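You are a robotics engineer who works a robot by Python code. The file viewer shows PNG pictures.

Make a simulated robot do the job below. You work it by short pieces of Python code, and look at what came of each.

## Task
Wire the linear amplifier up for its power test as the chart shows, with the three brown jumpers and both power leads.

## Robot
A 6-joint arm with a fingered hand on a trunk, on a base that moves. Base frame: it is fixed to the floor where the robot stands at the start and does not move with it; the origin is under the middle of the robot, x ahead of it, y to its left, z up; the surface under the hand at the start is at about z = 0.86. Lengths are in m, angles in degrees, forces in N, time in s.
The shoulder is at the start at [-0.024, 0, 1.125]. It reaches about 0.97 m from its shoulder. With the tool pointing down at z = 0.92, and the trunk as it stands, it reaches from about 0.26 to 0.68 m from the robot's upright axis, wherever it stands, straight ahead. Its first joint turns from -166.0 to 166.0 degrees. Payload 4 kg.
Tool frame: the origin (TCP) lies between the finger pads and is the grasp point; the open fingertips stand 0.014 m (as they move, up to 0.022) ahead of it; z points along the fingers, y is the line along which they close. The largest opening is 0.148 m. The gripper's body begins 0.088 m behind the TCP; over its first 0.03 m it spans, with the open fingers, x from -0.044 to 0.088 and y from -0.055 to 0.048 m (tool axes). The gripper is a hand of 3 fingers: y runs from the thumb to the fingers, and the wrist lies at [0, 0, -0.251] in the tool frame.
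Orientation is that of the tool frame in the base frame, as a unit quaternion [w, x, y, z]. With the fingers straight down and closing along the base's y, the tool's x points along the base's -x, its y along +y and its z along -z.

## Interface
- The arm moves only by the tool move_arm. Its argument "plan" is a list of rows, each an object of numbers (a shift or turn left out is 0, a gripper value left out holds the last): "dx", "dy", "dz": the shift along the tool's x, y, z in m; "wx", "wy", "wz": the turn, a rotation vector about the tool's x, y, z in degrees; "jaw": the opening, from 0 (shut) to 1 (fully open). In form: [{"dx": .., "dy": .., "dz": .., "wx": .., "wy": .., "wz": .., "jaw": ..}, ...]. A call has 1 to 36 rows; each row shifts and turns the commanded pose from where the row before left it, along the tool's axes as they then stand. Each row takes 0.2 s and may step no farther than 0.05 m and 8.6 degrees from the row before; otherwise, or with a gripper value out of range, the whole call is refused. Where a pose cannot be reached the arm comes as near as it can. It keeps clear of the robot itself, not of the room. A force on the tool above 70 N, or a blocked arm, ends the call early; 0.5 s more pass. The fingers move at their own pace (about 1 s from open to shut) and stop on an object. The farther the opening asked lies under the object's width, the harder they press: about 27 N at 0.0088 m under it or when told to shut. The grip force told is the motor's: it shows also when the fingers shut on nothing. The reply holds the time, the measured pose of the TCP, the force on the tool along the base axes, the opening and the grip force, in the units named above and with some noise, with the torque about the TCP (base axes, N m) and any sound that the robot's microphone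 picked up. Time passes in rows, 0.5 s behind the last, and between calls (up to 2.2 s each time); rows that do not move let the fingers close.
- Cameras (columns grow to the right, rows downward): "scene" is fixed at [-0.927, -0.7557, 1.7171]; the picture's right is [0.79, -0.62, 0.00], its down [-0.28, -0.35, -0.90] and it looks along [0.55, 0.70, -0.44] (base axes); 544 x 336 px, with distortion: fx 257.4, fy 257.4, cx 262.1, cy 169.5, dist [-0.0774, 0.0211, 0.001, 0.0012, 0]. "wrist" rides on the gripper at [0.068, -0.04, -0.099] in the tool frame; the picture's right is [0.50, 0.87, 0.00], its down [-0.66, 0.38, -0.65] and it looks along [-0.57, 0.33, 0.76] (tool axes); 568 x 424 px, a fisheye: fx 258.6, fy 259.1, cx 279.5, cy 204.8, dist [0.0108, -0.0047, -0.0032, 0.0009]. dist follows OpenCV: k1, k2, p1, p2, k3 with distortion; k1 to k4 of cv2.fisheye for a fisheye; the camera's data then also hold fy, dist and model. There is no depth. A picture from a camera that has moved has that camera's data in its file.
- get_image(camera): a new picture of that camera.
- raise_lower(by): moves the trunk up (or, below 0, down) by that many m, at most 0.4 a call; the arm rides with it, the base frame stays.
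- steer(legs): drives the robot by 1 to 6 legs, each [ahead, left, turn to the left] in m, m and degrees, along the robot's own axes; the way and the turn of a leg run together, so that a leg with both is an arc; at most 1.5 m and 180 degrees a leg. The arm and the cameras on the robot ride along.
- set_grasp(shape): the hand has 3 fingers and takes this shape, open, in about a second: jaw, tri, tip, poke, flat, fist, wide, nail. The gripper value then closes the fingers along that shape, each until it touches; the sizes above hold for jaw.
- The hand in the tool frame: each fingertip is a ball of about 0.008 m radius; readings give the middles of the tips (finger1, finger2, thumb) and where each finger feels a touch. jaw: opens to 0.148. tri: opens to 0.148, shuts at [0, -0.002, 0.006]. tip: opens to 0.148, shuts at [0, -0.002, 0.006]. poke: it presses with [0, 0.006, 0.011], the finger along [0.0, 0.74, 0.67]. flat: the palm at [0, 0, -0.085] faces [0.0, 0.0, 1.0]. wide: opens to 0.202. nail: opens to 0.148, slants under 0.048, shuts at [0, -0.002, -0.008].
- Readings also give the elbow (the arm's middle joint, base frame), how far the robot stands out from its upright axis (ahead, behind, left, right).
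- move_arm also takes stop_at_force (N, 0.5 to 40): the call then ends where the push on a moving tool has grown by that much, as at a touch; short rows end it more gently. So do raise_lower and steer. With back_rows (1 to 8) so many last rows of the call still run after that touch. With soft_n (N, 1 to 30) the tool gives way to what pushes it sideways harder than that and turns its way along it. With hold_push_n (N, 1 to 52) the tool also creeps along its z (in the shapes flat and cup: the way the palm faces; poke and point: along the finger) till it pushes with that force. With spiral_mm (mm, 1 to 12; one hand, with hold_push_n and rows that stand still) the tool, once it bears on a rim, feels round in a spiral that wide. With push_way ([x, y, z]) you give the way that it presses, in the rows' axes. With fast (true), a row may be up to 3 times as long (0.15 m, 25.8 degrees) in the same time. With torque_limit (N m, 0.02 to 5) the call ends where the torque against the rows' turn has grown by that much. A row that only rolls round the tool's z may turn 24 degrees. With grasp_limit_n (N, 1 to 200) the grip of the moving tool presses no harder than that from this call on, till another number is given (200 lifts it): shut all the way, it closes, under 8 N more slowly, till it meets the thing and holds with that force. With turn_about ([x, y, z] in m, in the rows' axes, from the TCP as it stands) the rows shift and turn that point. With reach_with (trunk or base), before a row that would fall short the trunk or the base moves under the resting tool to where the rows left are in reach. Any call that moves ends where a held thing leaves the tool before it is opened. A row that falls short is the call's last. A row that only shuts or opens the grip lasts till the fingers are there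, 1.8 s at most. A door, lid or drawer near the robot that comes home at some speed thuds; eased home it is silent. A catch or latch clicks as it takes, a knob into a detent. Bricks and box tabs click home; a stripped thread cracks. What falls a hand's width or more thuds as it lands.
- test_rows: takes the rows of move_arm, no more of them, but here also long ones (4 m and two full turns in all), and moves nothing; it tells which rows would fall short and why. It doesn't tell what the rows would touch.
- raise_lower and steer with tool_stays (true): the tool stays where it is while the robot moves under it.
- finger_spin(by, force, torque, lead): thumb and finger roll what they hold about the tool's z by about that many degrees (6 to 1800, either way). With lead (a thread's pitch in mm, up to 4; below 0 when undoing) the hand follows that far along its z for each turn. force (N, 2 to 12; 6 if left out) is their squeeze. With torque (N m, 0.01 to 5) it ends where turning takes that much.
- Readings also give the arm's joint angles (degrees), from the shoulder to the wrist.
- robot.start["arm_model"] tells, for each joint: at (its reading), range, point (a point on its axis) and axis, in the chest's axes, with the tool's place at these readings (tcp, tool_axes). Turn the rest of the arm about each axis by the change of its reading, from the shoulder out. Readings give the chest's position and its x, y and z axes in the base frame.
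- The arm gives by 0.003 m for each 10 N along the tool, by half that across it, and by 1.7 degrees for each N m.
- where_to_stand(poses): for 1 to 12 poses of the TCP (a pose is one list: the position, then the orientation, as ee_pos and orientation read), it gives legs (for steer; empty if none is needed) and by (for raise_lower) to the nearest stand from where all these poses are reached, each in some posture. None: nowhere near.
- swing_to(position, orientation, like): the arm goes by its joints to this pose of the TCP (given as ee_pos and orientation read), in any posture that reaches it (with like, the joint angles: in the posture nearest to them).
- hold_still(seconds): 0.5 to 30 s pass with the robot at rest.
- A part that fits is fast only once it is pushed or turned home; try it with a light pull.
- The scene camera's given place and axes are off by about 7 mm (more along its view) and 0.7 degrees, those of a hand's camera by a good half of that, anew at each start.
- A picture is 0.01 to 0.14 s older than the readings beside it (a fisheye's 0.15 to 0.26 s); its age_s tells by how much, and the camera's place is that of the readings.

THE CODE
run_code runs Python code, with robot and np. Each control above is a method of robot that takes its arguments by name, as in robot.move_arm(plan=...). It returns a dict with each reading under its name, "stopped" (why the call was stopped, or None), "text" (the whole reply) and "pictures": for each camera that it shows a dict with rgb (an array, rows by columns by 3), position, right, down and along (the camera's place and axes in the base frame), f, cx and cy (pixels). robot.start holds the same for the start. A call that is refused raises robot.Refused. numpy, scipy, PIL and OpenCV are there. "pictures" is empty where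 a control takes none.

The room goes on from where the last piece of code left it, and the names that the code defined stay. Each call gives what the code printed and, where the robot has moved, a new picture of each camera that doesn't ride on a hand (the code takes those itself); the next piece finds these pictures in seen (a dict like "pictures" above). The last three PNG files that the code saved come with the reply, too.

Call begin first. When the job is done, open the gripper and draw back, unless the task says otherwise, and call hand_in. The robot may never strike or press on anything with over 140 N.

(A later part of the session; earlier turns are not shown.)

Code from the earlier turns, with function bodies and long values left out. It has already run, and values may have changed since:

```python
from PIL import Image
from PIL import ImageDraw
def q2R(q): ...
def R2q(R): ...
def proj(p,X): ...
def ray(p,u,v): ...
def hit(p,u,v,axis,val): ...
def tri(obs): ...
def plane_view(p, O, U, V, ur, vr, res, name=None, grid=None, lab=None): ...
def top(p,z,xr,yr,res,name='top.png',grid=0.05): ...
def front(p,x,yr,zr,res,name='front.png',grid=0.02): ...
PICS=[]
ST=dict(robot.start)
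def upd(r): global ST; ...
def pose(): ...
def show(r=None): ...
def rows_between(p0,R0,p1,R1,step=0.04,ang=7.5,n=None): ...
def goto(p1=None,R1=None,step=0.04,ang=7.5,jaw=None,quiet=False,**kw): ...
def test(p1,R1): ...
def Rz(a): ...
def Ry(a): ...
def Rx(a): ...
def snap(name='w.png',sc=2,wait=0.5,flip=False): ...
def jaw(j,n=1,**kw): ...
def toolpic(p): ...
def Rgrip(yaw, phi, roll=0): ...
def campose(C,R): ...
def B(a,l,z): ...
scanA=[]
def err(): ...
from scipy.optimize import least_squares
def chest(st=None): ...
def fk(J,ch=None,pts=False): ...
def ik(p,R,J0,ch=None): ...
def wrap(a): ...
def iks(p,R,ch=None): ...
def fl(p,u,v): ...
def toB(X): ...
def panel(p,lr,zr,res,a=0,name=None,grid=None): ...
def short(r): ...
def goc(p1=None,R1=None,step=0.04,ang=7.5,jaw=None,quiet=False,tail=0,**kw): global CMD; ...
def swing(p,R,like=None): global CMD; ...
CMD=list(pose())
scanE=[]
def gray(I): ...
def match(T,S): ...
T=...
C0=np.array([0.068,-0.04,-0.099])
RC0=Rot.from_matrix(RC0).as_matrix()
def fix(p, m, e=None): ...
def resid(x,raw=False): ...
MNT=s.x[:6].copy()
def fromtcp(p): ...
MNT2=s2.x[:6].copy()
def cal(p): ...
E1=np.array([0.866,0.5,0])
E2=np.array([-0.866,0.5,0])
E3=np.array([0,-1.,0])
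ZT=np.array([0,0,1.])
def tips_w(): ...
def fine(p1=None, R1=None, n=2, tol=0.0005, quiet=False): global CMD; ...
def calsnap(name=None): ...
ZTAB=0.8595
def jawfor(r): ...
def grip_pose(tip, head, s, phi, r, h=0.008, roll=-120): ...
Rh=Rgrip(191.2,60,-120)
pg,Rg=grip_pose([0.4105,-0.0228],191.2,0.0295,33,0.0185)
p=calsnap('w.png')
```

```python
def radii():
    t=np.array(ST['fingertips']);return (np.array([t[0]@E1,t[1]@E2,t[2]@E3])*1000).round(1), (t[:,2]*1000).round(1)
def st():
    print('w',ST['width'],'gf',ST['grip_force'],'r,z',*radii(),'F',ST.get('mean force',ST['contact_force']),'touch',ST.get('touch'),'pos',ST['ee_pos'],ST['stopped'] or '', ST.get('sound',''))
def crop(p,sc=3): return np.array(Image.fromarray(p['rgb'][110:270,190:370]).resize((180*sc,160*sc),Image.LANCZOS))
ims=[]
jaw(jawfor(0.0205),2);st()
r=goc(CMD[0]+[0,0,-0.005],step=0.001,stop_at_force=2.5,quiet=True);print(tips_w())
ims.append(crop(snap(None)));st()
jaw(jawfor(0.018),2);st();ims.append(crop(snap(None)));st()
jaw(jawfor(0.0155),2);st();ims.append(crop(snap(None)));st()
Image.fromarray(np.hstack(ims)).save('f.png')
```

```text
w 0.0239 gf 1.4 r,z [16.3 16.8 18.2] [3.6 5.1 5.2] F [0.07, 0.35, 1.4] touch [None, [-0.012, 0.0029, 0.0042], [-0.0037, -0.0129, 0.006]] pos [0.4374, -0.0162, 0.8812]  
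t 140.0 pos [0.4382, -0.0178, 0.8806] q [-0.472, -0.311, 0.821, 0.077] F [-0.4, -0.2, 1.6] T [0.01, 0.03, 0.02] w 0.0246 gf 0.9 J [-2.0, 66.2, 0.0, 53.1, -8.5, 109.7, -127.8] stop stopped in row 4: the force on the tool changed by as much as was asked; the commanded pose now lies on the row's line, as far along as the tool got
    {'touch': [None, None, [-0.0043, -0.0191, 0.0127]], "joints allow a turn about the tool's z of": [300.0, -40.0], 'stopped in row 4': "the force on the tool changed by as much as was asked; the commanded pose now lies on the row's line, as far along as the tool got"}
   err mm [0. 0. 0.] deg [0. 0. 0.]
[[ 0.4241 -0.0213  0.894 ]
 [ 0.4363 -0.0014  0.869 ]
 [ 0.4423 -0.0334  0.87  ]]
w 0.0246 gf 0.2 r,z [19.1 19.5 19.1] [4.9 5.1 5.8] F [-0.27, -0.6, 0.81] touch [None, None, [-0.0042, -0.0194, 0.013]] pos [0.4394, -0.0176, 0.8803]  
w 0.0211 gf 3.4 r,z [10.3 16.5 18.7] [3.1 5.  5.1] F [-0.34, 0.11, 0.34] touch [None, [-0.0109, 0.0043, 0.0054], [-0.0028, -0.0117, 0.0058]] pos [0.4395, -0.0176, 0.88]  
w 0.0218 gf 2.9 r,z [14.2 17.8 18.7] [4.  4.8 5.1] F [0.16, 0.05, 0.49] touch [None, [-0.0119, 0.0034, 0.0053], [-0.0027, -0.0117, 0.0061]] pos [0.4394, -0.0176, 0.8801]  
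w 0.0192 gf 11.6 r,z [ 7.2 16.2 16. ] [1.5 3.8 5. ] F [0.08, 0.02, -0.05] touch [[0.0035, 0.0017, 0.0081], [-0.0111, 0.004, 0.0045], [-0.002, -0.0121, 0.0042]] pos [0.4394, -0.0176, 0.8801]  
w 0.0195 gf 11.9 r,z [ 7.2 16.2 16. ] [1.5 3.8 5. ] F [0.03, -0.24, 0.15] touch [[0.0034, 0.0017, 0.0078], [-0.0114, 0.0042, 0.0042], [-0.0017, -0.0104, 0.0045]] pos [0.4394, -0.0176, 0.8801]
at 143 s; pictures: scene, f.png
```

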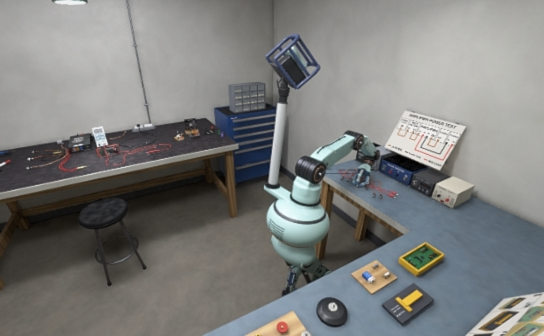

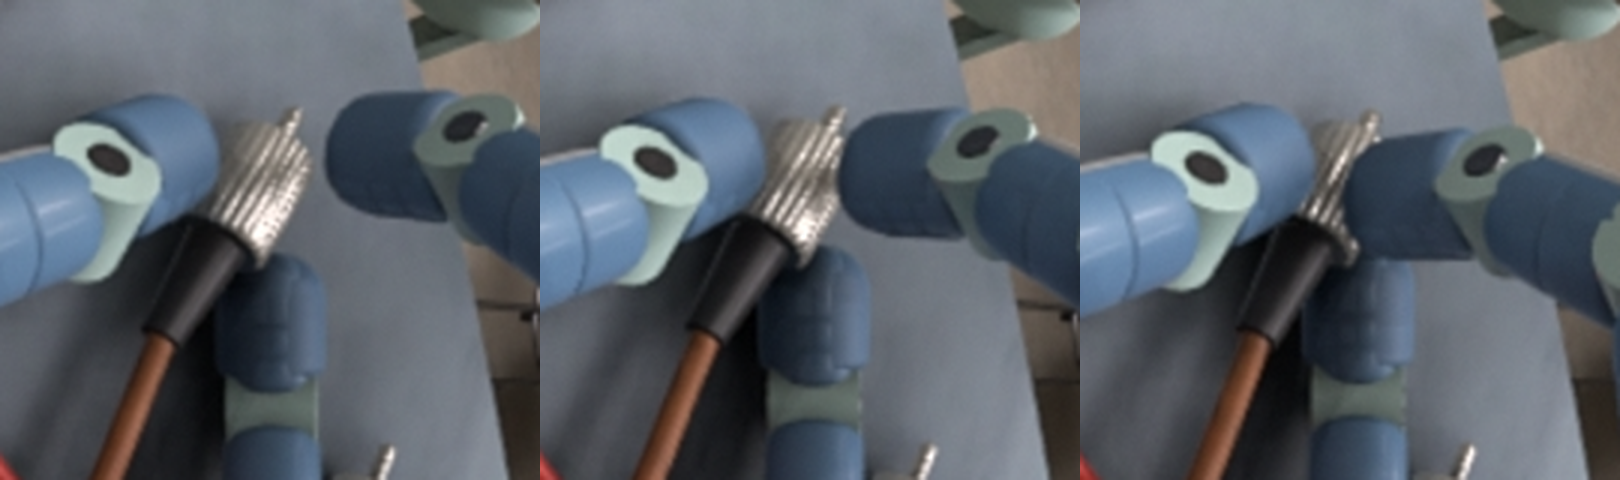

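```python
ims=[]
goc(CMD[0]+[0,0,0.012],Rgrip(191.2,35,-120),step=0.004,quiet=True);ims.append(crop(snap(None)));st()
goc(CMD[0]+[0,0,0.025],Rgrip(191.2,38,-120),step=0.008,quiet=True);ims.append(crop(snap('w.png')));st()
Image.fromarray(np.hstack(ims)).save('f.png')
```

```text
w 0.0182 gf 12.0 r,z [ 5.3 16.4 17.2] [1.  4.8 5.1] F [-0.23, 0.15, -0.16] touch [[0.0021, 0.0, 0.0066], [-0.0111, 0.0029, 0.0052], [-0.0027, -0.0114, 0.0048]] pos [0.4381, -0.0172, 0.8922]  
w 0.0192 gf 6.9 r,z [ 8.1 17.  16.7] [1.9 4.4 5.2] F [-0.07, -0.02, -0.57] touch [[0.0023, 0.0013, 0.0064], [-0.0112, 0.0036, 0.0053], [-0.0031, -0.0119, 0.0048]] pos [0.4393, -0.0191, 0.9173]
at 147 s; pictures: scene, w.png, f.png
```

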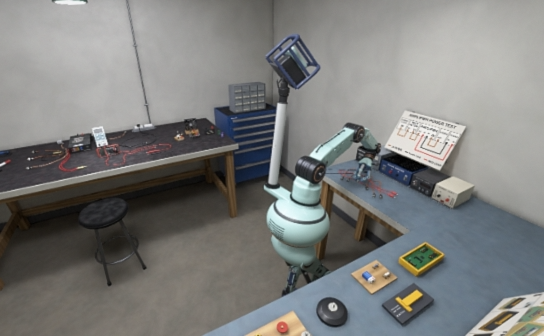

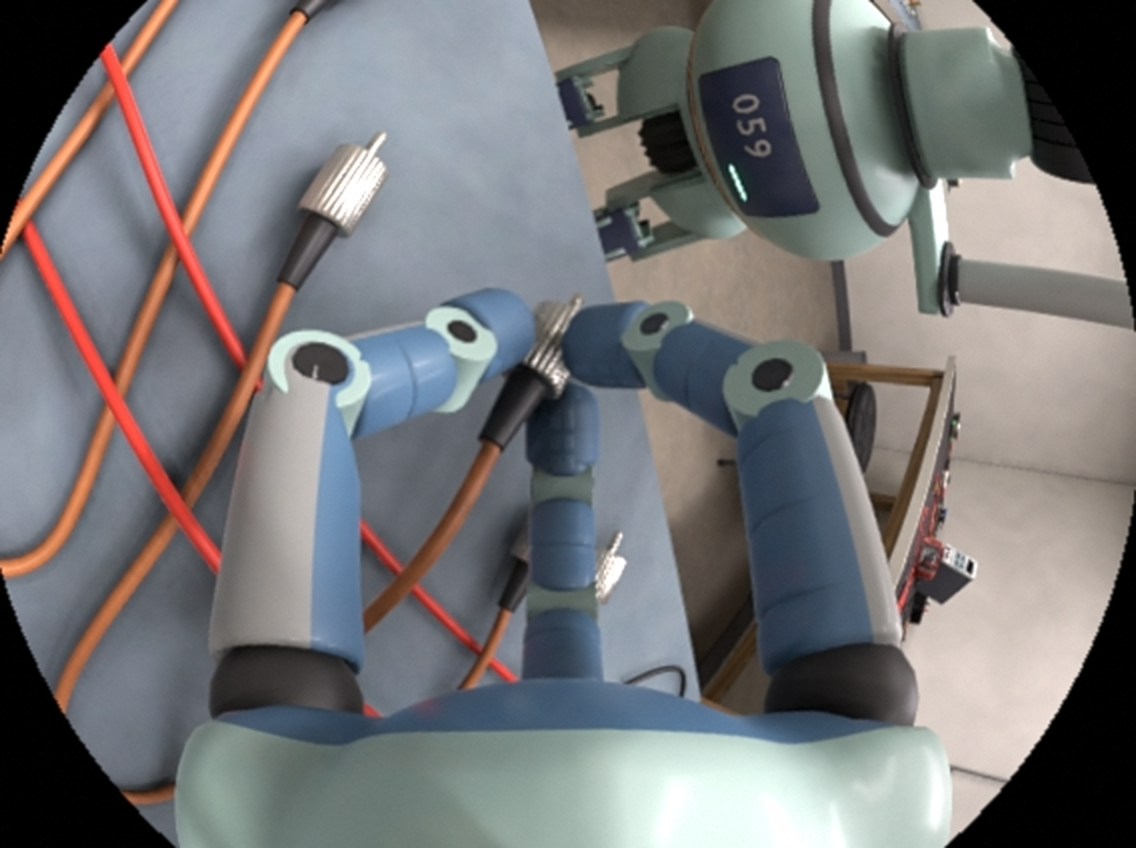

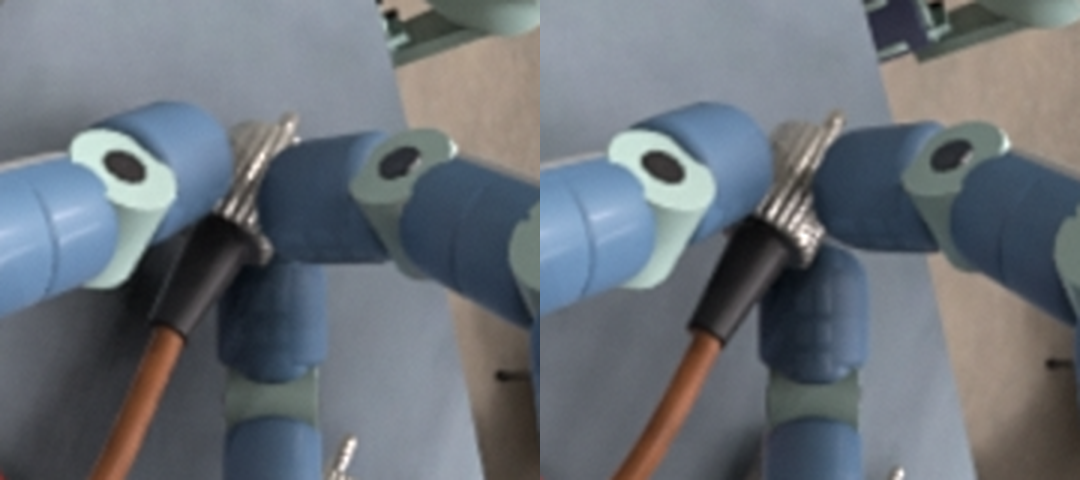

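```python
from scipy.ndimage import map_coordinates
DIM={'coax':dict(Lp=0.011,Lb=0.022,Lo=0.020,rp=0.0015,rb=0.009,r1=0.005,r2=0.0033),'ban':dict(Lp=0.011,Lb=0.024,Lo=0.014,rp=0.0015,rb=0.0065,r1=0.004,r2=0.003)}
def perp(d):
    a=np.cross(d,[0.3,0.5,0.81]);a/=np.linalg.norm(a);return a,np.cross(d,a)
def model_pts(p,T,d,D):
    # T pin tip, d unit vector pointing forward. returns 3d contour points, outward 3d normals, labels
    C=p['position'];P=[];N=[];L=[]
    v=(C-T)-((C-T)@d)*d;h=np.linalg.norm(v);u=v/h;w=np.cross(d,u)
    sc=-(C-T)@d
    s1=D['Lp'];s2=s1+D['Lb'];s3=s2+D['Lo']
    def side(sa,sb,ra,rb,n,lab):
        for t in np.linspace(0.08,0.92,n):
            s_=sa+(sb-sa)*t;r=ra+(rb-ra)*t;c=r/h;sn=np.sqrt(1-c*c)
            for sg in(1,-1):
                nn=c*u+sg*sn*w;P.append(T-s_*d+r*nn);N.append(nn);L.append(lab)
    def rim(s_,r,angs,sg,lab):
        for a in np.radians(angs):
            nn=np.cos(a)*u+np.sin(a)*w;P.append(T-s_*d+r*nn);N.append(sg*d*np.abs(np.cos(a))+nn*abs(np.sin(a))*0.7);L.append(lab)
    side(0.001,0.005,D['rp'],D['rp'],3,'pin')
    vd=(T-C)/np.linalg.norm(T-C);e=d-(d@vd)*vd;e/=np.linalg.norm(e)
    for k in range(3): P.append(T-D['rp']*d+D['rp']*e);N.append(e);L.append('tip')
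    side(s1,s2,D['rb'],D['rb'],8,'bar');side(s2+0.007,s3,D['r1']+(D['r2']-D['r1'])*0.007/D['Lo'],D['r2'],7,'boot')
    rim(s1,D['rb'],np.linspace(-70,70,10),1,'front');rim(s2,D['rb'],np.r_[np.linspace(-80,-40,4),np.linspace(40,80,4)],-1,'rear')
    rim(s3,D['r2'],np.linspace(-50,50,5),-1,'end')
    return np.array(P),np.array(N),np.array(L)
def overlay(p,T,d,D,name='f.png',pts=None,sc=6,half=75,extra=None):
    P,N,L=model_pts(p,T,d,D);uv=proj(p,P);c=proj(p,T-0.025*d).round().astype(int);x0,y0=c-half
    I=Image.fromarray(p['rgb']).crop((x0,y0,x0+2*half,y0+2*half)).resize((2*half*sc,)*2,Image.BICUBIC);dr=ImageDraw.Draw(I)
    def m(q): return ((q[0]-x0+0.5)*sc,(q[1]-y0+0.5)*sc)
    for q in uv: a,b=m(q);dr.ellipse([a-1.5,b-1.5,a+1.5,b+1.5],fill=(0,255,0))
    if pts is not None:
        for q in pts: a,b=m(q);dr.ellipse([a-1,b-1,a+1,b+1],fill=(255,255,0))
    if extra is not None:
        for q in proj(p,np.array(extra)): a,b=m(q);dr.ellipse([a-2,b-2,a+2,b+2],fill=(255,0,255))
    for g in range((x0//10+1)*10,x0+2*half,10): dr.text(((g-x0+0.5)*sc-8,0),str(g),fill=(255,255,0));dr.line([((g-x0+0.5)*sc,12),((g-x0+0.5)*sc,20)],fill=(255,255,0))
    for g in range((y0//10+1)*10,y0+2*half,10): dr.text((0,(g-y0+0.5)*sc-5),str(g),fill=(255,255,0));dr.line([(20,(g-y0+0.5)*sc),(28,(g-y0+0.5)*sc)],fill=(255,255,0))
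    if name: I.save(name)
    return I
def edges(p,T,d,D,rng):
    P,N,L=model_pts(p,T,d,D);uv=proj(p,P);n=proj(p,P+1e-4*N)-uv;n/=np.linalg.norm(n,axis=1)[:,None]
    im=p['rgb'].astype(float);ts=np.arange(-rng-1,rng+1.01,0.25);out=[];W=[]
    for q,nn in zip(uv,n):
        tt=np.array([-nn[1],nn[0]]);prof=0
        for o in(-0.7,0,0.7):
            S=q+ts[:,None]*nn+o*tt;prof=prof+np.stack([map_coordinates(im[...,k],[S[:,1],S[:,0]],order=1) for k in range(3)],1)/3
        f=np.c_[prof.mean(1)*0.5,(prof[:,0]-prof[:,2])*1.0]
        g=np.linalg.norm(f[6:]-f[:-6],axis=1);tc=ts[3:-3];i=np.argmax(g*np.exp(-0.5*(tc/rng)**2))
        out.append(q+tc[i]*nn);W.append(min(g[i]/12,1.0))
    return np.array(out),n,np.array(W)
def dirv(head,pitch): return Rz(head)@np.array([np.cos(np.radians(pitch)),0,np.sin(np.radians(pitch))])
def hp(d): return np.degrees(np.arctan2(d[1],d[0])),np.degrees(np.arcsin(d[2]))
# dims from several views of the free plug
pv=[cal(q) for q in (PICS[-1],PICS[-2],PICS[-5],[q for q in PICS if abs(q['tcp'][0]-0.407)<0.004 and q['tcp'][2]>0.93][-1])]
T=np.array([0.4315,-0.0985,0.8685]);hd=np.degrees(np.arctan2(-0.0985+0.0685,0.4315-0.4735));pt=0;D=dict(DIM['coax']);keys=list(D)
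x=np.r_[T,hd,pt,[D[k] for k in keys],np.zeros(2*len(pv))]
def un(x): return x[:3],dirv(x[3],x[4]),dict(zip(keys,x[5:12]))
for rng in(4,3,2,1.5):
    ed=[]
    for i,p in enumerate(pv):
        q=dict(p);q['cx']+=x[12+2*i];q['cy']+=x[13+2*i];ed.append(edges(q,*un(x),rng))
    def f(x):
        r=[]
        for i,(p,(e,n,W)) in enumerate(zip(pv,ed)): r.append(W*((proj(p,model_pts(p,*un(x))[0])+x[12+2*i:14+2*i]-e)*n).sum(1))
        return np.r_[np.concatenate(r),x[12:]/1.5,(x[2]-0.8685)/0.0005,x[4]/2]
    x=least_squares(f,x,loss='soft_l1',f_scale=0.5,x_scale=np.r_[[1e-3]*3,1,1,[1e-3]*7,[1]*8]).x
print(x[:5],un(x)[2],x[12:])
ims=[]
for i in(0,3):
    q=dict(pv[i]);q['cx']+=x[12+2*i];q['cy']+=x[13+2*i];ims.append(overlay(q,*un(x),None,ed[i][0],half=55))
Image.fromarray(np.hstack(ims)).save('f.png')
```

```text
Traceback (most recent call last):
  File "code30", line 54, in <module>
    pv=[cal(q) for q in (PICS[-1],PICS[-2],PICS[-5],[q for q in PICS if abs(q['tcp'][0]-0.407)<0.004 and q['tcp'][2]>0.93][-1])]
                                                                            ~^^^^^^^
KeyError: 'tcp'
at 147 s; pictures: none, as the robot has not moved
```

```python
pv=[cal(q) for q in (PICS[-1],PICS[-2],PICS[-5],[q for q in PICS if 'tcp' in q and abs(q['tcp'][0]-0.407)<0.004 and q['tcp'][2]>0.93][-1])]
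T=np.array([0.4315,-0.0985,0.8685]);hd=np.degrees(np.arctan2(-0.0985+0.0685,0.4315-0.4735));pt=0;D=dict(DIM['coax']);keys=list(D)
x=np.r_[T,hd,pt,[D[k] for k in keys],np.zeros(2*len(pv))]
def un(x): return x[:3],dirv(x[3],x[4]),dict(zip(keys,x[5:12]))
for rng in(4,3,2,1.5):
    ed=[]
    for i,p in enumerate(pv):
        q=dict(p);q['cx']+=x[12+2*i];q['cy']+=x[13+2*i];ed.append(edges(q,*un(x),rng))
    def f(x):
        r=[]
        for i,(p,(e,n,W)) in enumerate(zip(pv,ed)): r.append(W*((proj(p,model_pts(p,*un(x))[0])+x[12+2*i:14+2*i]-e)*n).sum(1))
        return np.r_[np.concatenate(r),x[12:]/1.5,(x[2]-0.8685)/0.0005,x[4]/2]
    x=least_squares(f,x,loss='soft_l1',f_scale=0.5,x_scale=np.r_[[1e-3]*3,1,1,[1e-3]*7,[1]*8]).x
print(x[:5],un(x)[2],x[12:])
ims=[]
for i in(0,3):
    q=dict(pv[i]);q['cx']+=x[12+2*i];q['cy']+=x[13+2*i];ims.append(overlay(q,*un(x),None,ed[i][0],half=55))
Image.fromarray(np.hstack(ims)).save('f.png')
```

```text
[   0.4299   -0.0988    0.8687 -143.5905    2.4451] {'Lp': np.float64(0.011049144591787078), 'Lb': np.float64(0.02079356879682906), 'Lo': np.float64(0.021161633107308883), 'rp': np.float64(0.0015437416772225395), 'rb': np.float64(0.008036471550492407), 'r1': np.float64(0.00659101252623905), 'r2': np.float64(0.002642202739777314)} [ 2.2975  0.082   0.7536 -0.691  -0.259   0.0517 -0.7142  2.7798]
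at 147 s; pictures: f.png
```

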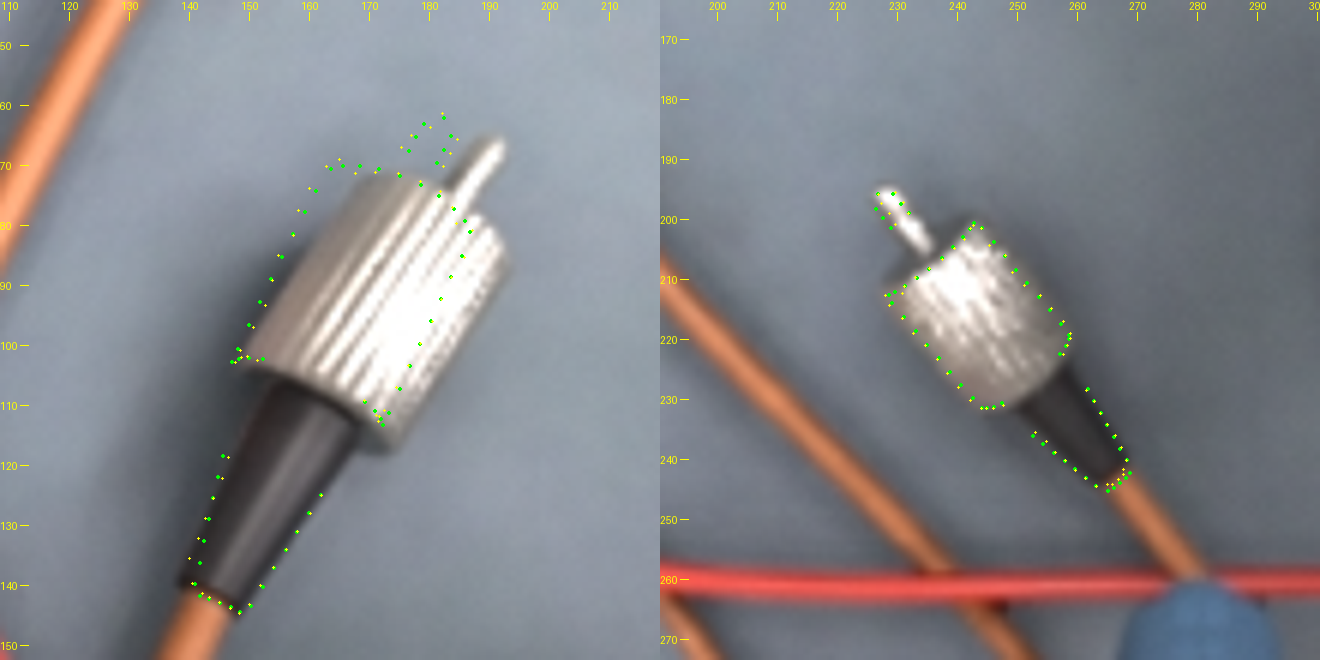

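```python
def fitdims(pv,T,hd,kind,z):
    D=dict(DIM[kind]);x=np.r_[T,z,hd,0,[D[k] for k in keys],np.zeros(2*len(pv))]
    for rng in(3,2,1.5,1.5):
        ed=[]
        for i,p in enumerate(pv):
            q=dict(p);q['cx']+=x[12+2*i];q['cy']+=x[13+2*i];ed.append(edges(q,*un(x),rng))
        def f(x):
            r=[]
            for i,(p,(e,n,W)) in enumerate(zip(pv,ed)): r.append(W*((proj(p,model_pts(p,*un(x))[0])+x[12+2*i:14+2*i]-e)*n).sum(1))
            return np.r_[np.concatenate(r),x[12:]/1.5,(x[2]-z)/0.0005,x[4]/2]
        x=least_squares(f,x,loss='soft_l1',f_scale=0.5,x_scale=np.r_[[1e-3]*3,1,1,[1e-3]*7,[1]*2*len(pv)]).x
    print(x[:5],{k:round(float(v)*1000,1) for k,v in un(x)[2].items()},x[12:])
    ims=[]
    for i in range(len(pv)):
        q=dict(pv[i]);q['cx']+=x[12+2*i];q['cy']+=x[13+2*i];ims.append(overlay(q,*un(x),None,ed[i][0],half=42))
    return np.hstack(ims)
a=fitdims([cal(scanE[0]),cal(scanE[1]),cal(scanA[2])],[0.3875,-0.167],np.degrees(np.arctan2(-0.026,-0.0455)),'coax',0.8685)
b=fitdims([cal(scanE[0]),cal(scanE[1]),cal(scanA[3])],[0.4935,-0.246],-90,'ban',0.866)
Image.fromarray(np.vstack([a,b])).save('f.png')
```

```text
[   0.3882   -0.1682    0.8686 -148.2159    2.5884] {'Lp': 11.0, 'Lb': 21.5, 'Lo': 20.4, 'rp': 0.3, 'rb': 8.4, 'r1': 5.0, 'r2': 2.9} [ 0.4827  0.0483  0.248   0.2931 -1.1945  0.6118]
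[  0.4951  -0.2471   0.866  -89.9863   0.6247] {'Lp': 13.0, 'Lb': 24.8, 'Lo': 12.9, 'rp': 1.5, 'rb': 5.7, 'r1': 4.6, 'r2': 2.8} [-0.3289 -0.0371  0.0381 -0.2149  0.2908  0.0695]
at 147 s; pictures: f.png
```

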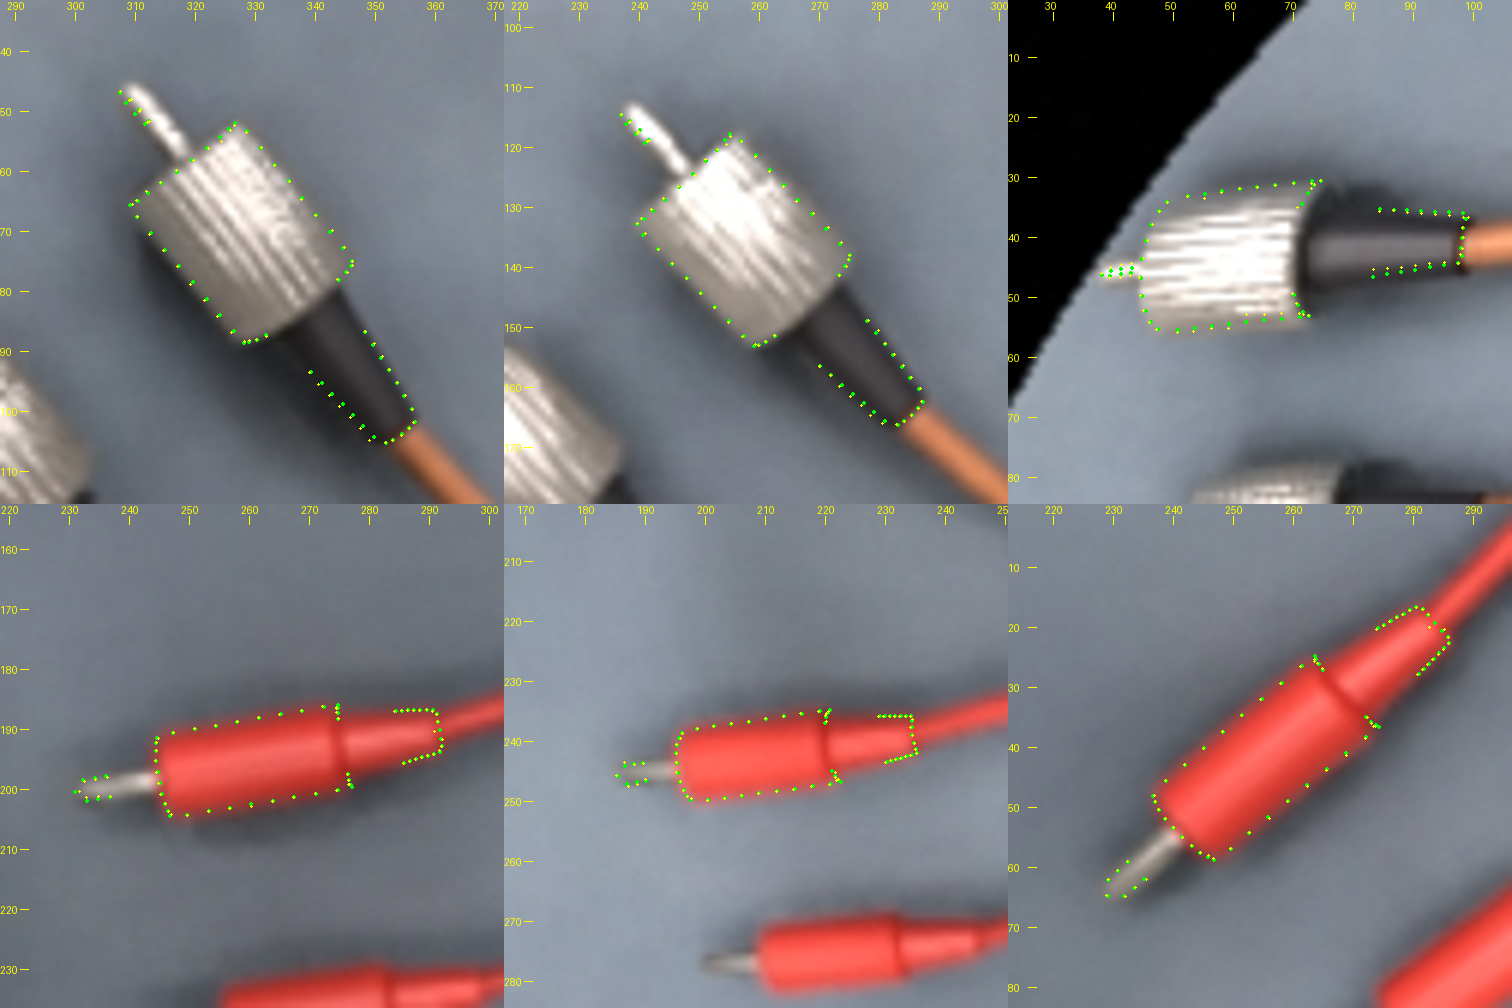

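```python
DIM={'coax':dict(Lp=0.011,Lb=0.0217,Lo=0.0202,rp=0.0015,rb=0.0086,r1=0.005,r2=0.0029),'ban':dict(Lp=0.0125,Lb=0.025,Lo=0.013,rp=0.0015,rb=0.0057,r1=0.0044,r2=0.0028)}
def caltool(p):
    q=dict(p);q['position']=C0.copy();q['right'],q['down'],q['along']=RC0.T
    a=fix(q,MNT);b=fix(q,MNT2);b['position']=(a['position']+b['position'])/2
    return b
def pinch_mid(lower=(1,2)):
    t=ST.get('touch');f=np.array(ST['fingertips'])
    return np.mean([t[i] if t and t[i] is not None else f[i] for i in lower],0)
def fit_held(q,tip,end,kind,mid,rear=None,use=('boot','end'),name='f.png',sm=0.0012,auto=True):
    # q: picture in tool frame; tip,end: pixel of pin end and of the middle of the boot end
    D=DIM[kind];L=D['Lp']+D['Lb']+D['Lo']
    def unp(x):
        d=np.array([x[3],x[4],1.0]);return x[:3],d/np.linalg.norm(d)
    def base(x):
        T,d=unp(x);r=[]
        if tip is not None: r.append((proj(q,T-0.0005*d)-tip)/0.6)
        if end is not None: r.append((proj(q,T-L*d)-end)/0.7)
        v=mid-T;r.append((v-(v@d)*d)/sm)
        if tip is None: r.append([(-(v@d)-0.027)/0.005])
        return np.concatenate(r)
    d0=np.array([0.5,0.3,1]);x=np.r_[mid+0.028*d0/np.linalg.norm(d0),0.5,0.3]
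    x=least_squares(base,x,x_scale=[1e-3]*3+[0.02]*2).x;e=None
    if auto:
      for rng in (2,1.5):
        e,n,W=edges(q,*unp(x),D,rng);lab=model_pts(q,*unp(x),D)[2];W=W*np.isin(lab,use)
        x=least_squares(lambda x:np.r_[base(x),W*((proj(q,model_pts(q,*unp(x),D)[0])-e)*n).sum(1)/1.0],x,loss='soft_l1',x_scale=[1e-3]*3+[0.02]*2).x
      e=e[W>0]
    T,d=unp(x);v=mid-T
    print('tip',(T*1000).round(1),'d',d.round(3),'rel pitch %.1f side %.1f'%(np.degrees(np.arctan2(d@E1,d[2])),np.degrees(np.arcsin(d@np.cross(ZT,E1)))),'pinch at s=%.1f off'%(-(v@d)*1000),((v-(v@d)*d)*1000).round(1),'res',base(x).round(1))
    if name: overlay(q,T,d,D,name,e,sc=8,half=55,extra=[mid])
    return T,d
q=caltool(PICS[-1])
HT,Hd=fit_held(q,(289.5,147.5),(246,220),'coax',pinch_mid())
```

```text
tip [ 7.2  2.2 30.9] d [0.464 0.226 0.856] rel pitch 31.0 side -2.1 pinch at s=30.2 off [-0.3  0.5  0. ] res [-0.1 -0.1 -1.6  1.3 -0.2  0.4  0. ]
at 147 s; pictures: f.png
```

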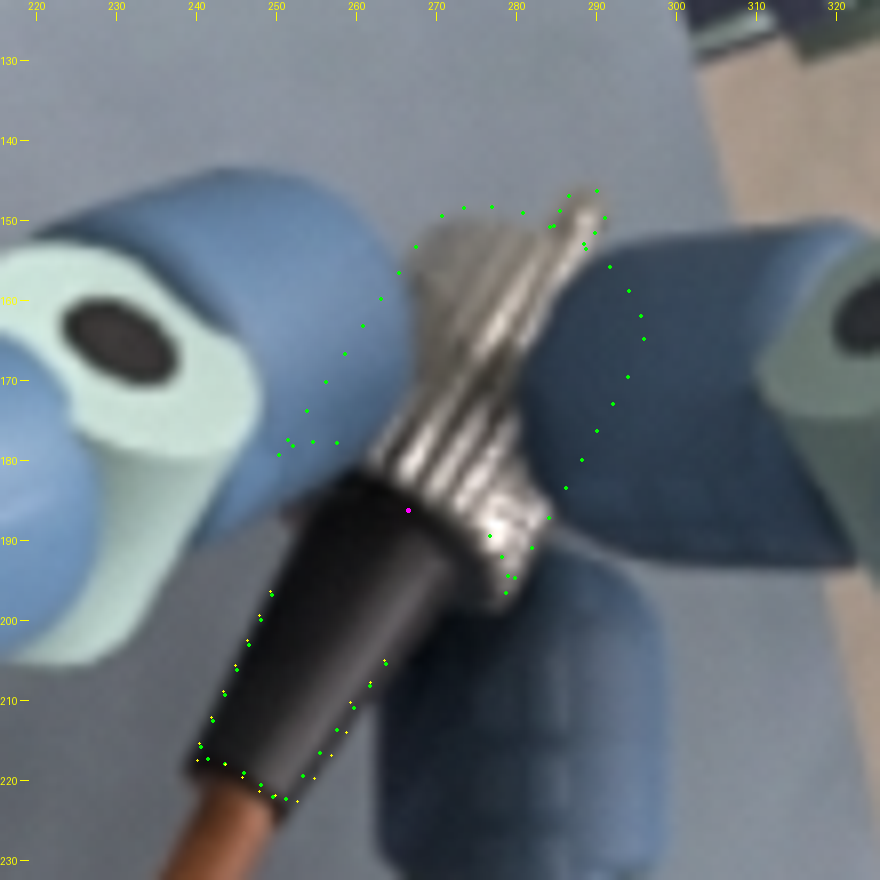

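```python
ims=[crop(PICS[-1])]
jaw(jawfor(0.0138),2);st();ims.append(crop(snap(None)));st()
upd(robot.hold_still(seconds=3));st();ims.append(crop(snap(None)));st()
Image.fromarray(np.hstack(ims)).save('f.png')
```

```text
w 0.0197 gf 18.8 r,z [ 5.8 15.9 16.7] [-0.3  5.1  5.2] F [0.03, 0.11, -0.2] touch [[0.001, -0.0002, 0.0071], [-0.0105, 0.0041, 0.0042], [-0.0021, -0.0123, 0.0047]] pos [0.4393, -0.0191, 0.9173]  
w 0.0198 gf 22.2 r,z [ 5.8 14.9 16.7] [-0.3  5.4  5.2] F [0.21, 0.04, -0.54] touch [[0.0014, 0.0003, 0.0074], [-0.0115, 0.0043, 0.0044], [-0.0016, -0.0108, 0.0043]] pos [0.4393, -0.0191, 0.9173]  
w 0.0104 gf 0.0 r,z [12.6 13.  13.6] [6.  6.1 5.7] F [-0.21, 0.1, -0.15] touch None pos [0.4393, -0.0191, 0.9173]  
w 0.0104 gf 0.0 r,z [12.6 13.  13.6] [6.  6.1 5.7] F [-0.01, 0.09, -0.1] touch None pos [0.4393, -0.0191, 0.9173]
at 152 s; pictures: scene, f.png
```

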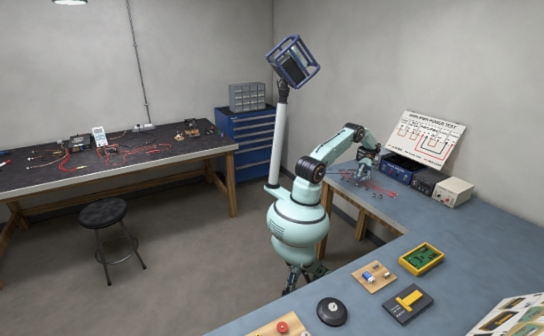

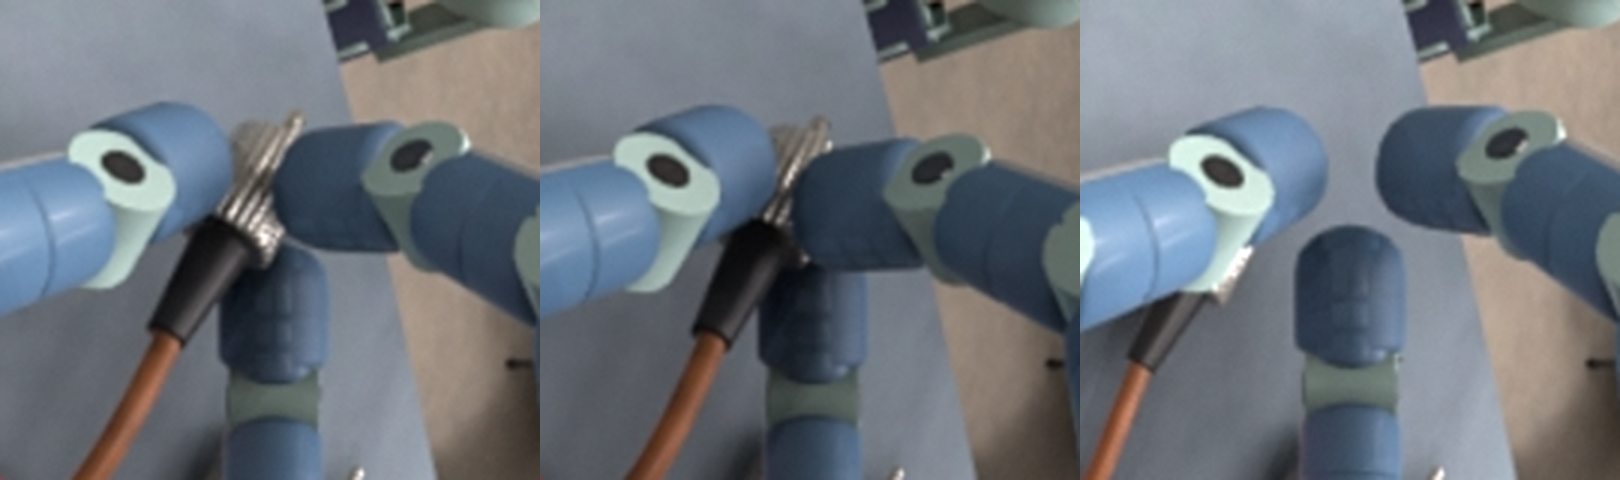

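```python
goc(CMD[0]+[0.0,0.015,0.03],Rgrip(191.2,55,-120),jaw=0.9,quiet=True)
p=calsnap('w.png')
top(p,0.8682,(0.38,0.52),(-0.12,0.04),0.00018,'f.png',0.01)
```

```text
at 154 s; pictures: scene, w.png, f.png
```

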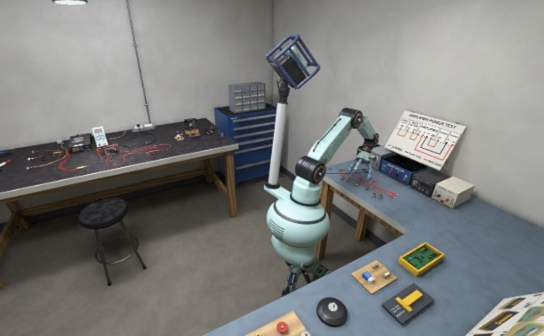

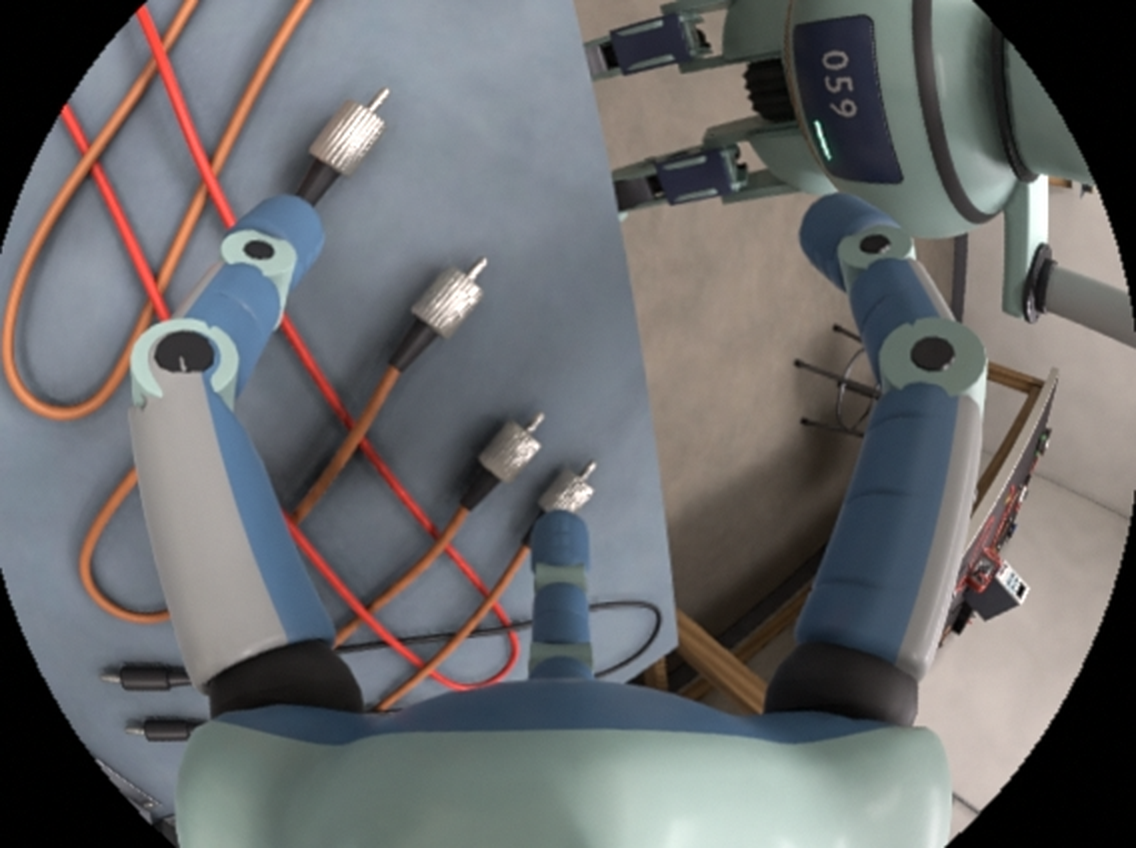

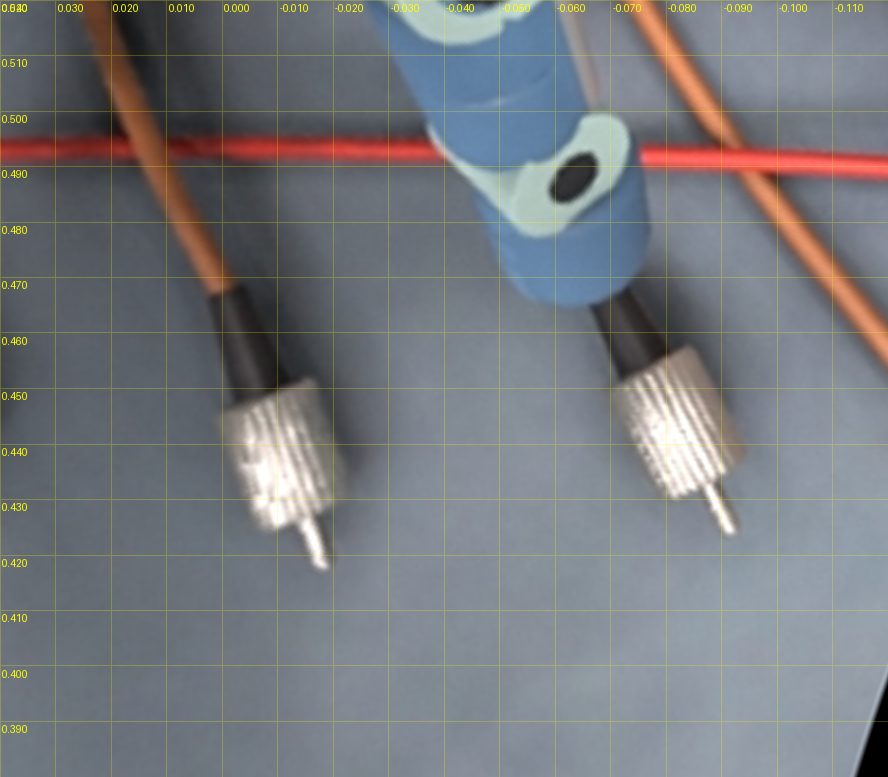

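```python
def approach(tip,end,kind,phi=33,s=None,ropen=None,hover=0.02):
    head=np.degrees(np.arctan2(tip[1]-end[1],tip[0]-end[0]))
    s=s or {'coax':0.0265,'ban':0.028}[kind];rc={'coax':0.0185,'ban':0.015}[kind];ropen=ropen or rc+0.0055
    pg,Rg=grip_pose(tip,head,s,phi,rc,h=0.0095)
    goc(pg+[0,0,hover],Rg,jaw=jawfor(ropen),quiet=True,grasp_limit_n=8);fine(pg+[0,0,hover],Rg,quiet=True)
    goc(CMD[0]+[0,0,0.008-hover],quiet=True,step=0.005);fine(pg+[0,0,0.008],Rg)
    goc(CMD[0]+[0,0,-0.012],step=0.001,stop_at_force=2.0,quiet=True)
    print('head',round(head,1),'off mm',((pose()[0]-pg)*1000).round(1),'tips z',tips_w()[:,2]);st()
    return pg,Rg,rc
def close_on(rc,F=8):
    jaw(jawfor(rc+0.002),2);st()
    goc(CMD[0]+[0,0,-0.006],step=0.001,stop_at_force=3.0,quiet=True)
    goc(CMD[0]+[0,0,-0.0006],quiet=True);st()
    jaw(0.0,3,grasp_limit_n=F);st();print(tips_w())
import builtins
_show=show
def show(r=None):
    r=r or ST
    print('t',r.get('t'),'pos',r['ee_pos'],'F',r.get('mean force',r['contact_force']),'w',r['width'],'gf',r['grip_force'],'J',r['joint angles'],(r['stopped'] or '')[:70])
    known={'stopped','text','t','ee_pos','orientation','contact_force','wrist_torque','width','grip_force','shape','fingertips','joint angles','elbow','trunk travel left (down, up)','robot x, y, heading','stands out','chest position','chest axes','pictures','arm_model','mean force','touch',"joints allow a turn about the tool's z of"}
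    ex={k:v for k,v in r.items() if k not in known and not k.startswith('stopped in')}
    if ex: print('   ',ex)
pg,Rg,rc=approach([0.4175,-0.0183],[0.4678,-0.0008],'coax')
ims=[crop(snap(None))]
close_on(rc)
ims.append(crop(snap(None)));st()
goc(CMD[0]+[0,0,0.012],Rgrip(199.2,35,-120),step=0.004,quiet=True);st()
for i in range(4): upd(robot.hold_still(seconds=3));st()
ims.append(crop(snap(None)))
Image.fromarray(np.hstack(ims)).save('f.png')
```

```text
fine err mm [ 1.5  0.2 -1.5]
t 162.5 pos [0.4437, -0.009, 0.8825] F [-0.9, 0.2, 0.9] w 0.0314 gf 0.0 J [-5.0, 66.0, 0.0, 53.1, -12.8, 109.1, -131.5] stopped in row 8: the force on the tool changed by as much as was aske
   err mm [0. 0. 0.] deg [0. 0. 0.]
head -160.8 off mm [1.2 0.6 2.5] tips z [0.8994 0.869  0.869 ]
w 0.0314 gf 0.0 r,z [24.1 24.3 23.8] [6.  6.6 6.1] F [-0.9, 0.2, 0.9] touch [None, None, [-0.0049, -0.025, 0.0152]] pos [0.4437, -0.009, 0.8825] stopped in row 8: the force on the tool changed by as much as was asked; the commanded pose now lies on the row's line, as far along as the tool got 
w 0.0225 gf 1.4 r,z [13.8 16.7 18.2] [4.1 5.  4.8] F [0.03, 0.2, 0.36] touch [None, [-0.0119, 0.0026, 0.0061], [-0.0038, -0.0114, 0.0057]] pos [0.4438, -0.0089, 0.8827]  
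t 165.7 pos [0.4433, -0.009, 0.8807] F [0.9, -0.3, 1.9] w 0.0225 gf 0.6 J [-5.0, 66.3, 0.0, 52.8, -12.8, 109.1, -131.5] stopped in row 5: the force on the tool changed by as much as was aske
   err mm [0. 0. 0.] deg [0. 0. 0.]
w 0.0225 gf 0.2 r,z [19.5 18.4 19. ] [5.8 5.9 6.4] F [1.1, -0.9, 2.9] touch [None, [-0.0195, 0.0062, 0.0081], [-0.005, -0.0197, 0.0132]] pos [0.4431, -0.0088, 0.8806]  
w 0.0199 gf 5.4 r,z [11.4 16.2 16.7] [3.3 4.9 4.9] F [0.31, -0.5, 1.17] touch [None, [-0.0109, 0.0039, 0.0057], [-0.0022, -0.0125, 0.0058]] pos [0.4436, -0.0092, 0.8796]  
[[ 0.4348 -0.0113  0.8874]
 [ 0.4388  0.0045  0.8708]
 [ 0.4487 -0.0228  0.8701]]
w 0.02 gf 3.2 r,z [12.1 17.6 16.7] [3.4 4.8 4.9] F [0.3, 0.15, 0.67] touch [None, [-0.0119, 0.0035, 0.0051], [-0.0039, -0.0129, 0.0071]] pos [0.4436, -0.0092, 0.8797]  
w 0.0199 gf 3.5 r,z [12.7 17.6 17.8] [2.6 4.8 5.7] F [-0.2, 0.4, 0.1] touch [None, [-0.0119, 0.0033, 0.0049], [-0.003, -0.0121, 0.0052]] pos [0.4438, -0.0092, 0.892]  
w 0.0195 gf 4.1 r,z [12.7 17.2 17.8] [2.6 6.  5.7] F [0.04, 0.0, -0.31] touch [None, [-0.0125, 0.0043, 0.0059], [-0.0034, -0.0123, 0.0065]] pos [0.444, -0.0092, 0.8918]  
w 0.0195 gf 3.1 r,z [12.7 17.2 17.8] [2.6 6.  5.7] F [-0.02, 0.06, -0.21] touch [None, [-0.0124, 0.0044, 0.0063], [-0.0031, -0.0124, 0.006]] pos [0.444, -0.0092, 0.8918]  
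w 0.0195 gf 3.7 r,z [12.7 17.2 17.8] [2.6 6.  5.7] F [0.0, -0.05, -0.32] touch [None, [-0.0116, 0.0035, 0.0059], [-0.0025, -0.0114, 0.0059]] pos [0.4439, -0.0092, 0.8917]  
w 0.0195 gf 3.7 r,z [12.7 17.2 17.8] [2.6 6.  5.7] F [-0.06, 0.02, -0.28] touch [None, [-0.0126, 0.0035, 0.0063], [-0.003, -0.0123, 0.0056]] pos [0.444, -0.0092, 0.8918]
at 181 s; pictures: scene, f.png
```

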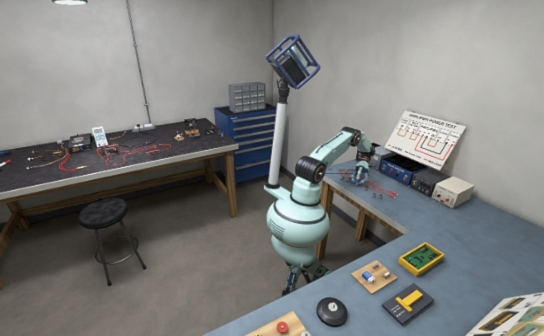

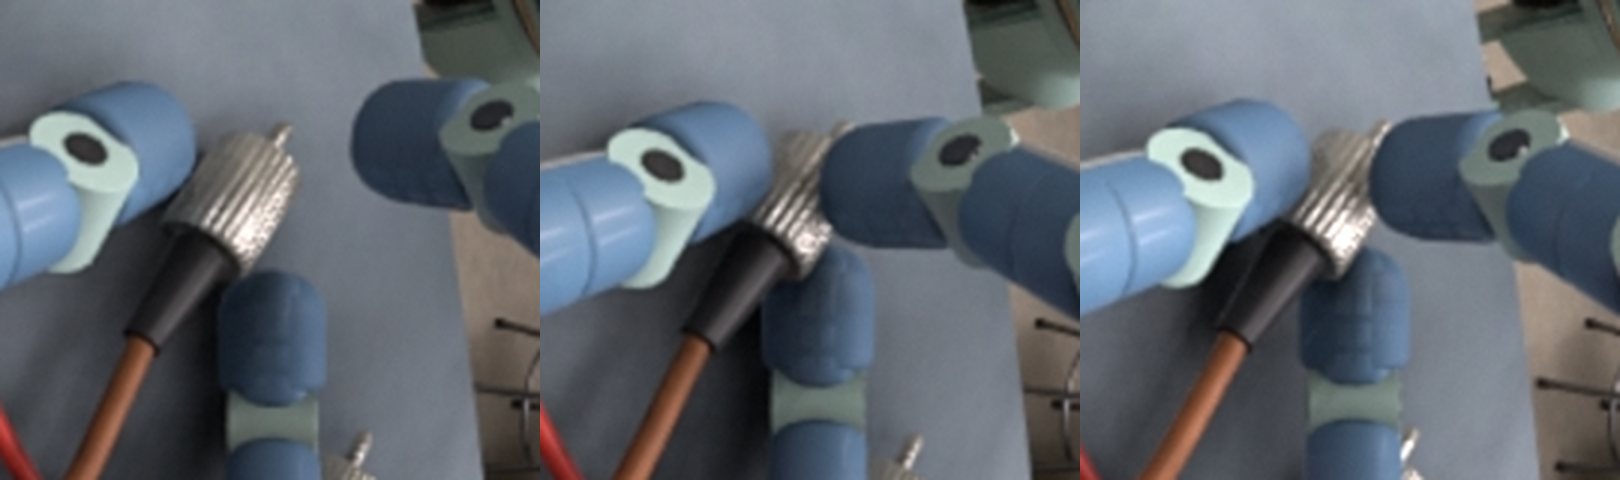

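```python
ims=[crop(PICS[-1])]
for F in (13,):
    jaw(0.0,3,grasp_limit_n=F);st()
    for i in range(5): upd(robot.hold_still(seconds=3));st()
    ims.append(crop(snap(None)))
Image.fromarray(np.hstack(ims)).save('f.png')
```

```text
w 0.0183 gf 9.1 r,z [ 7.8 17.4 16. ] [2.2 5.9 4.4] F [-0.27, 0.0, -0.28] touch [[0.0038, 0.0007, 0.0088], [-0.0108, 0.0046, 0.0044], [-0.003, -0.0107, 0.0046]] pos [0.444, -0.0092, 0.8917]  
w 0.0172 gf 13.2 r,z [ 6.4 17.4 16. ] [1.7 5.9 4.4] F [-0.01, 0.12, -0.37] touch [[0.0028, 0.0007, 0.0081], [-0.0105, 0.0036, 0.0052], [-0.0025, -0.0109, 0.0042]] pos [0.4439, -0.0092, 0.8917]  
w 0.0167 gf 13.1 r,z [ 6.6 17.4 14.9] [2.7 5.9 5.4] F [0.07, -0.08, -0.39] touch [[0.0017, 0.0013, 0.0058], [-0.0108, 0.0037, 0.0057], [-0.0026, -0.0113, 0.0055]] pos [0.4439, -0.0092, 0.8917]  
w 0.0178 gf 9.0 r,z [ 8.8 16.6 16.1] [1.8 4.8 4.5] F [-0.18, -0.06, -0.47] touch [[0.0019, 0.0012, 0.0065], [-0.0118, 0.0035, 0.0053], [-0.0039, -0.0109, 0.0049]] pos [0.4439, -0.0092, 0.8917]  
w 0.0171 gf 9.2 r,z [ 8.3 16.6 16.1] [2.6 4.8 4.5] F [-0.07, -0.11, -0.18] touch [[0.0022, 0.0007, 0.0063], [-0.0108, 0.0045, 0.0054], [-0.003, -0.0109, 0.0048]] pos [0.4439, -0.0092, 0.8917]  
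w 0.0171 gf 8.9 r,z [ 8.3 16.6 16.1] [2.6 4.8 4.5] F [-0.06, 0.04, -0.39] touch [[0.0013, 0.0012, 0.006], [-0.0107, 0.004, 0.0044], [-0.003, -0.0114, 0.0046]] pos [0.4439, -0.0092, 0.8917]
at 198 s; pictures: scene, f.png
```

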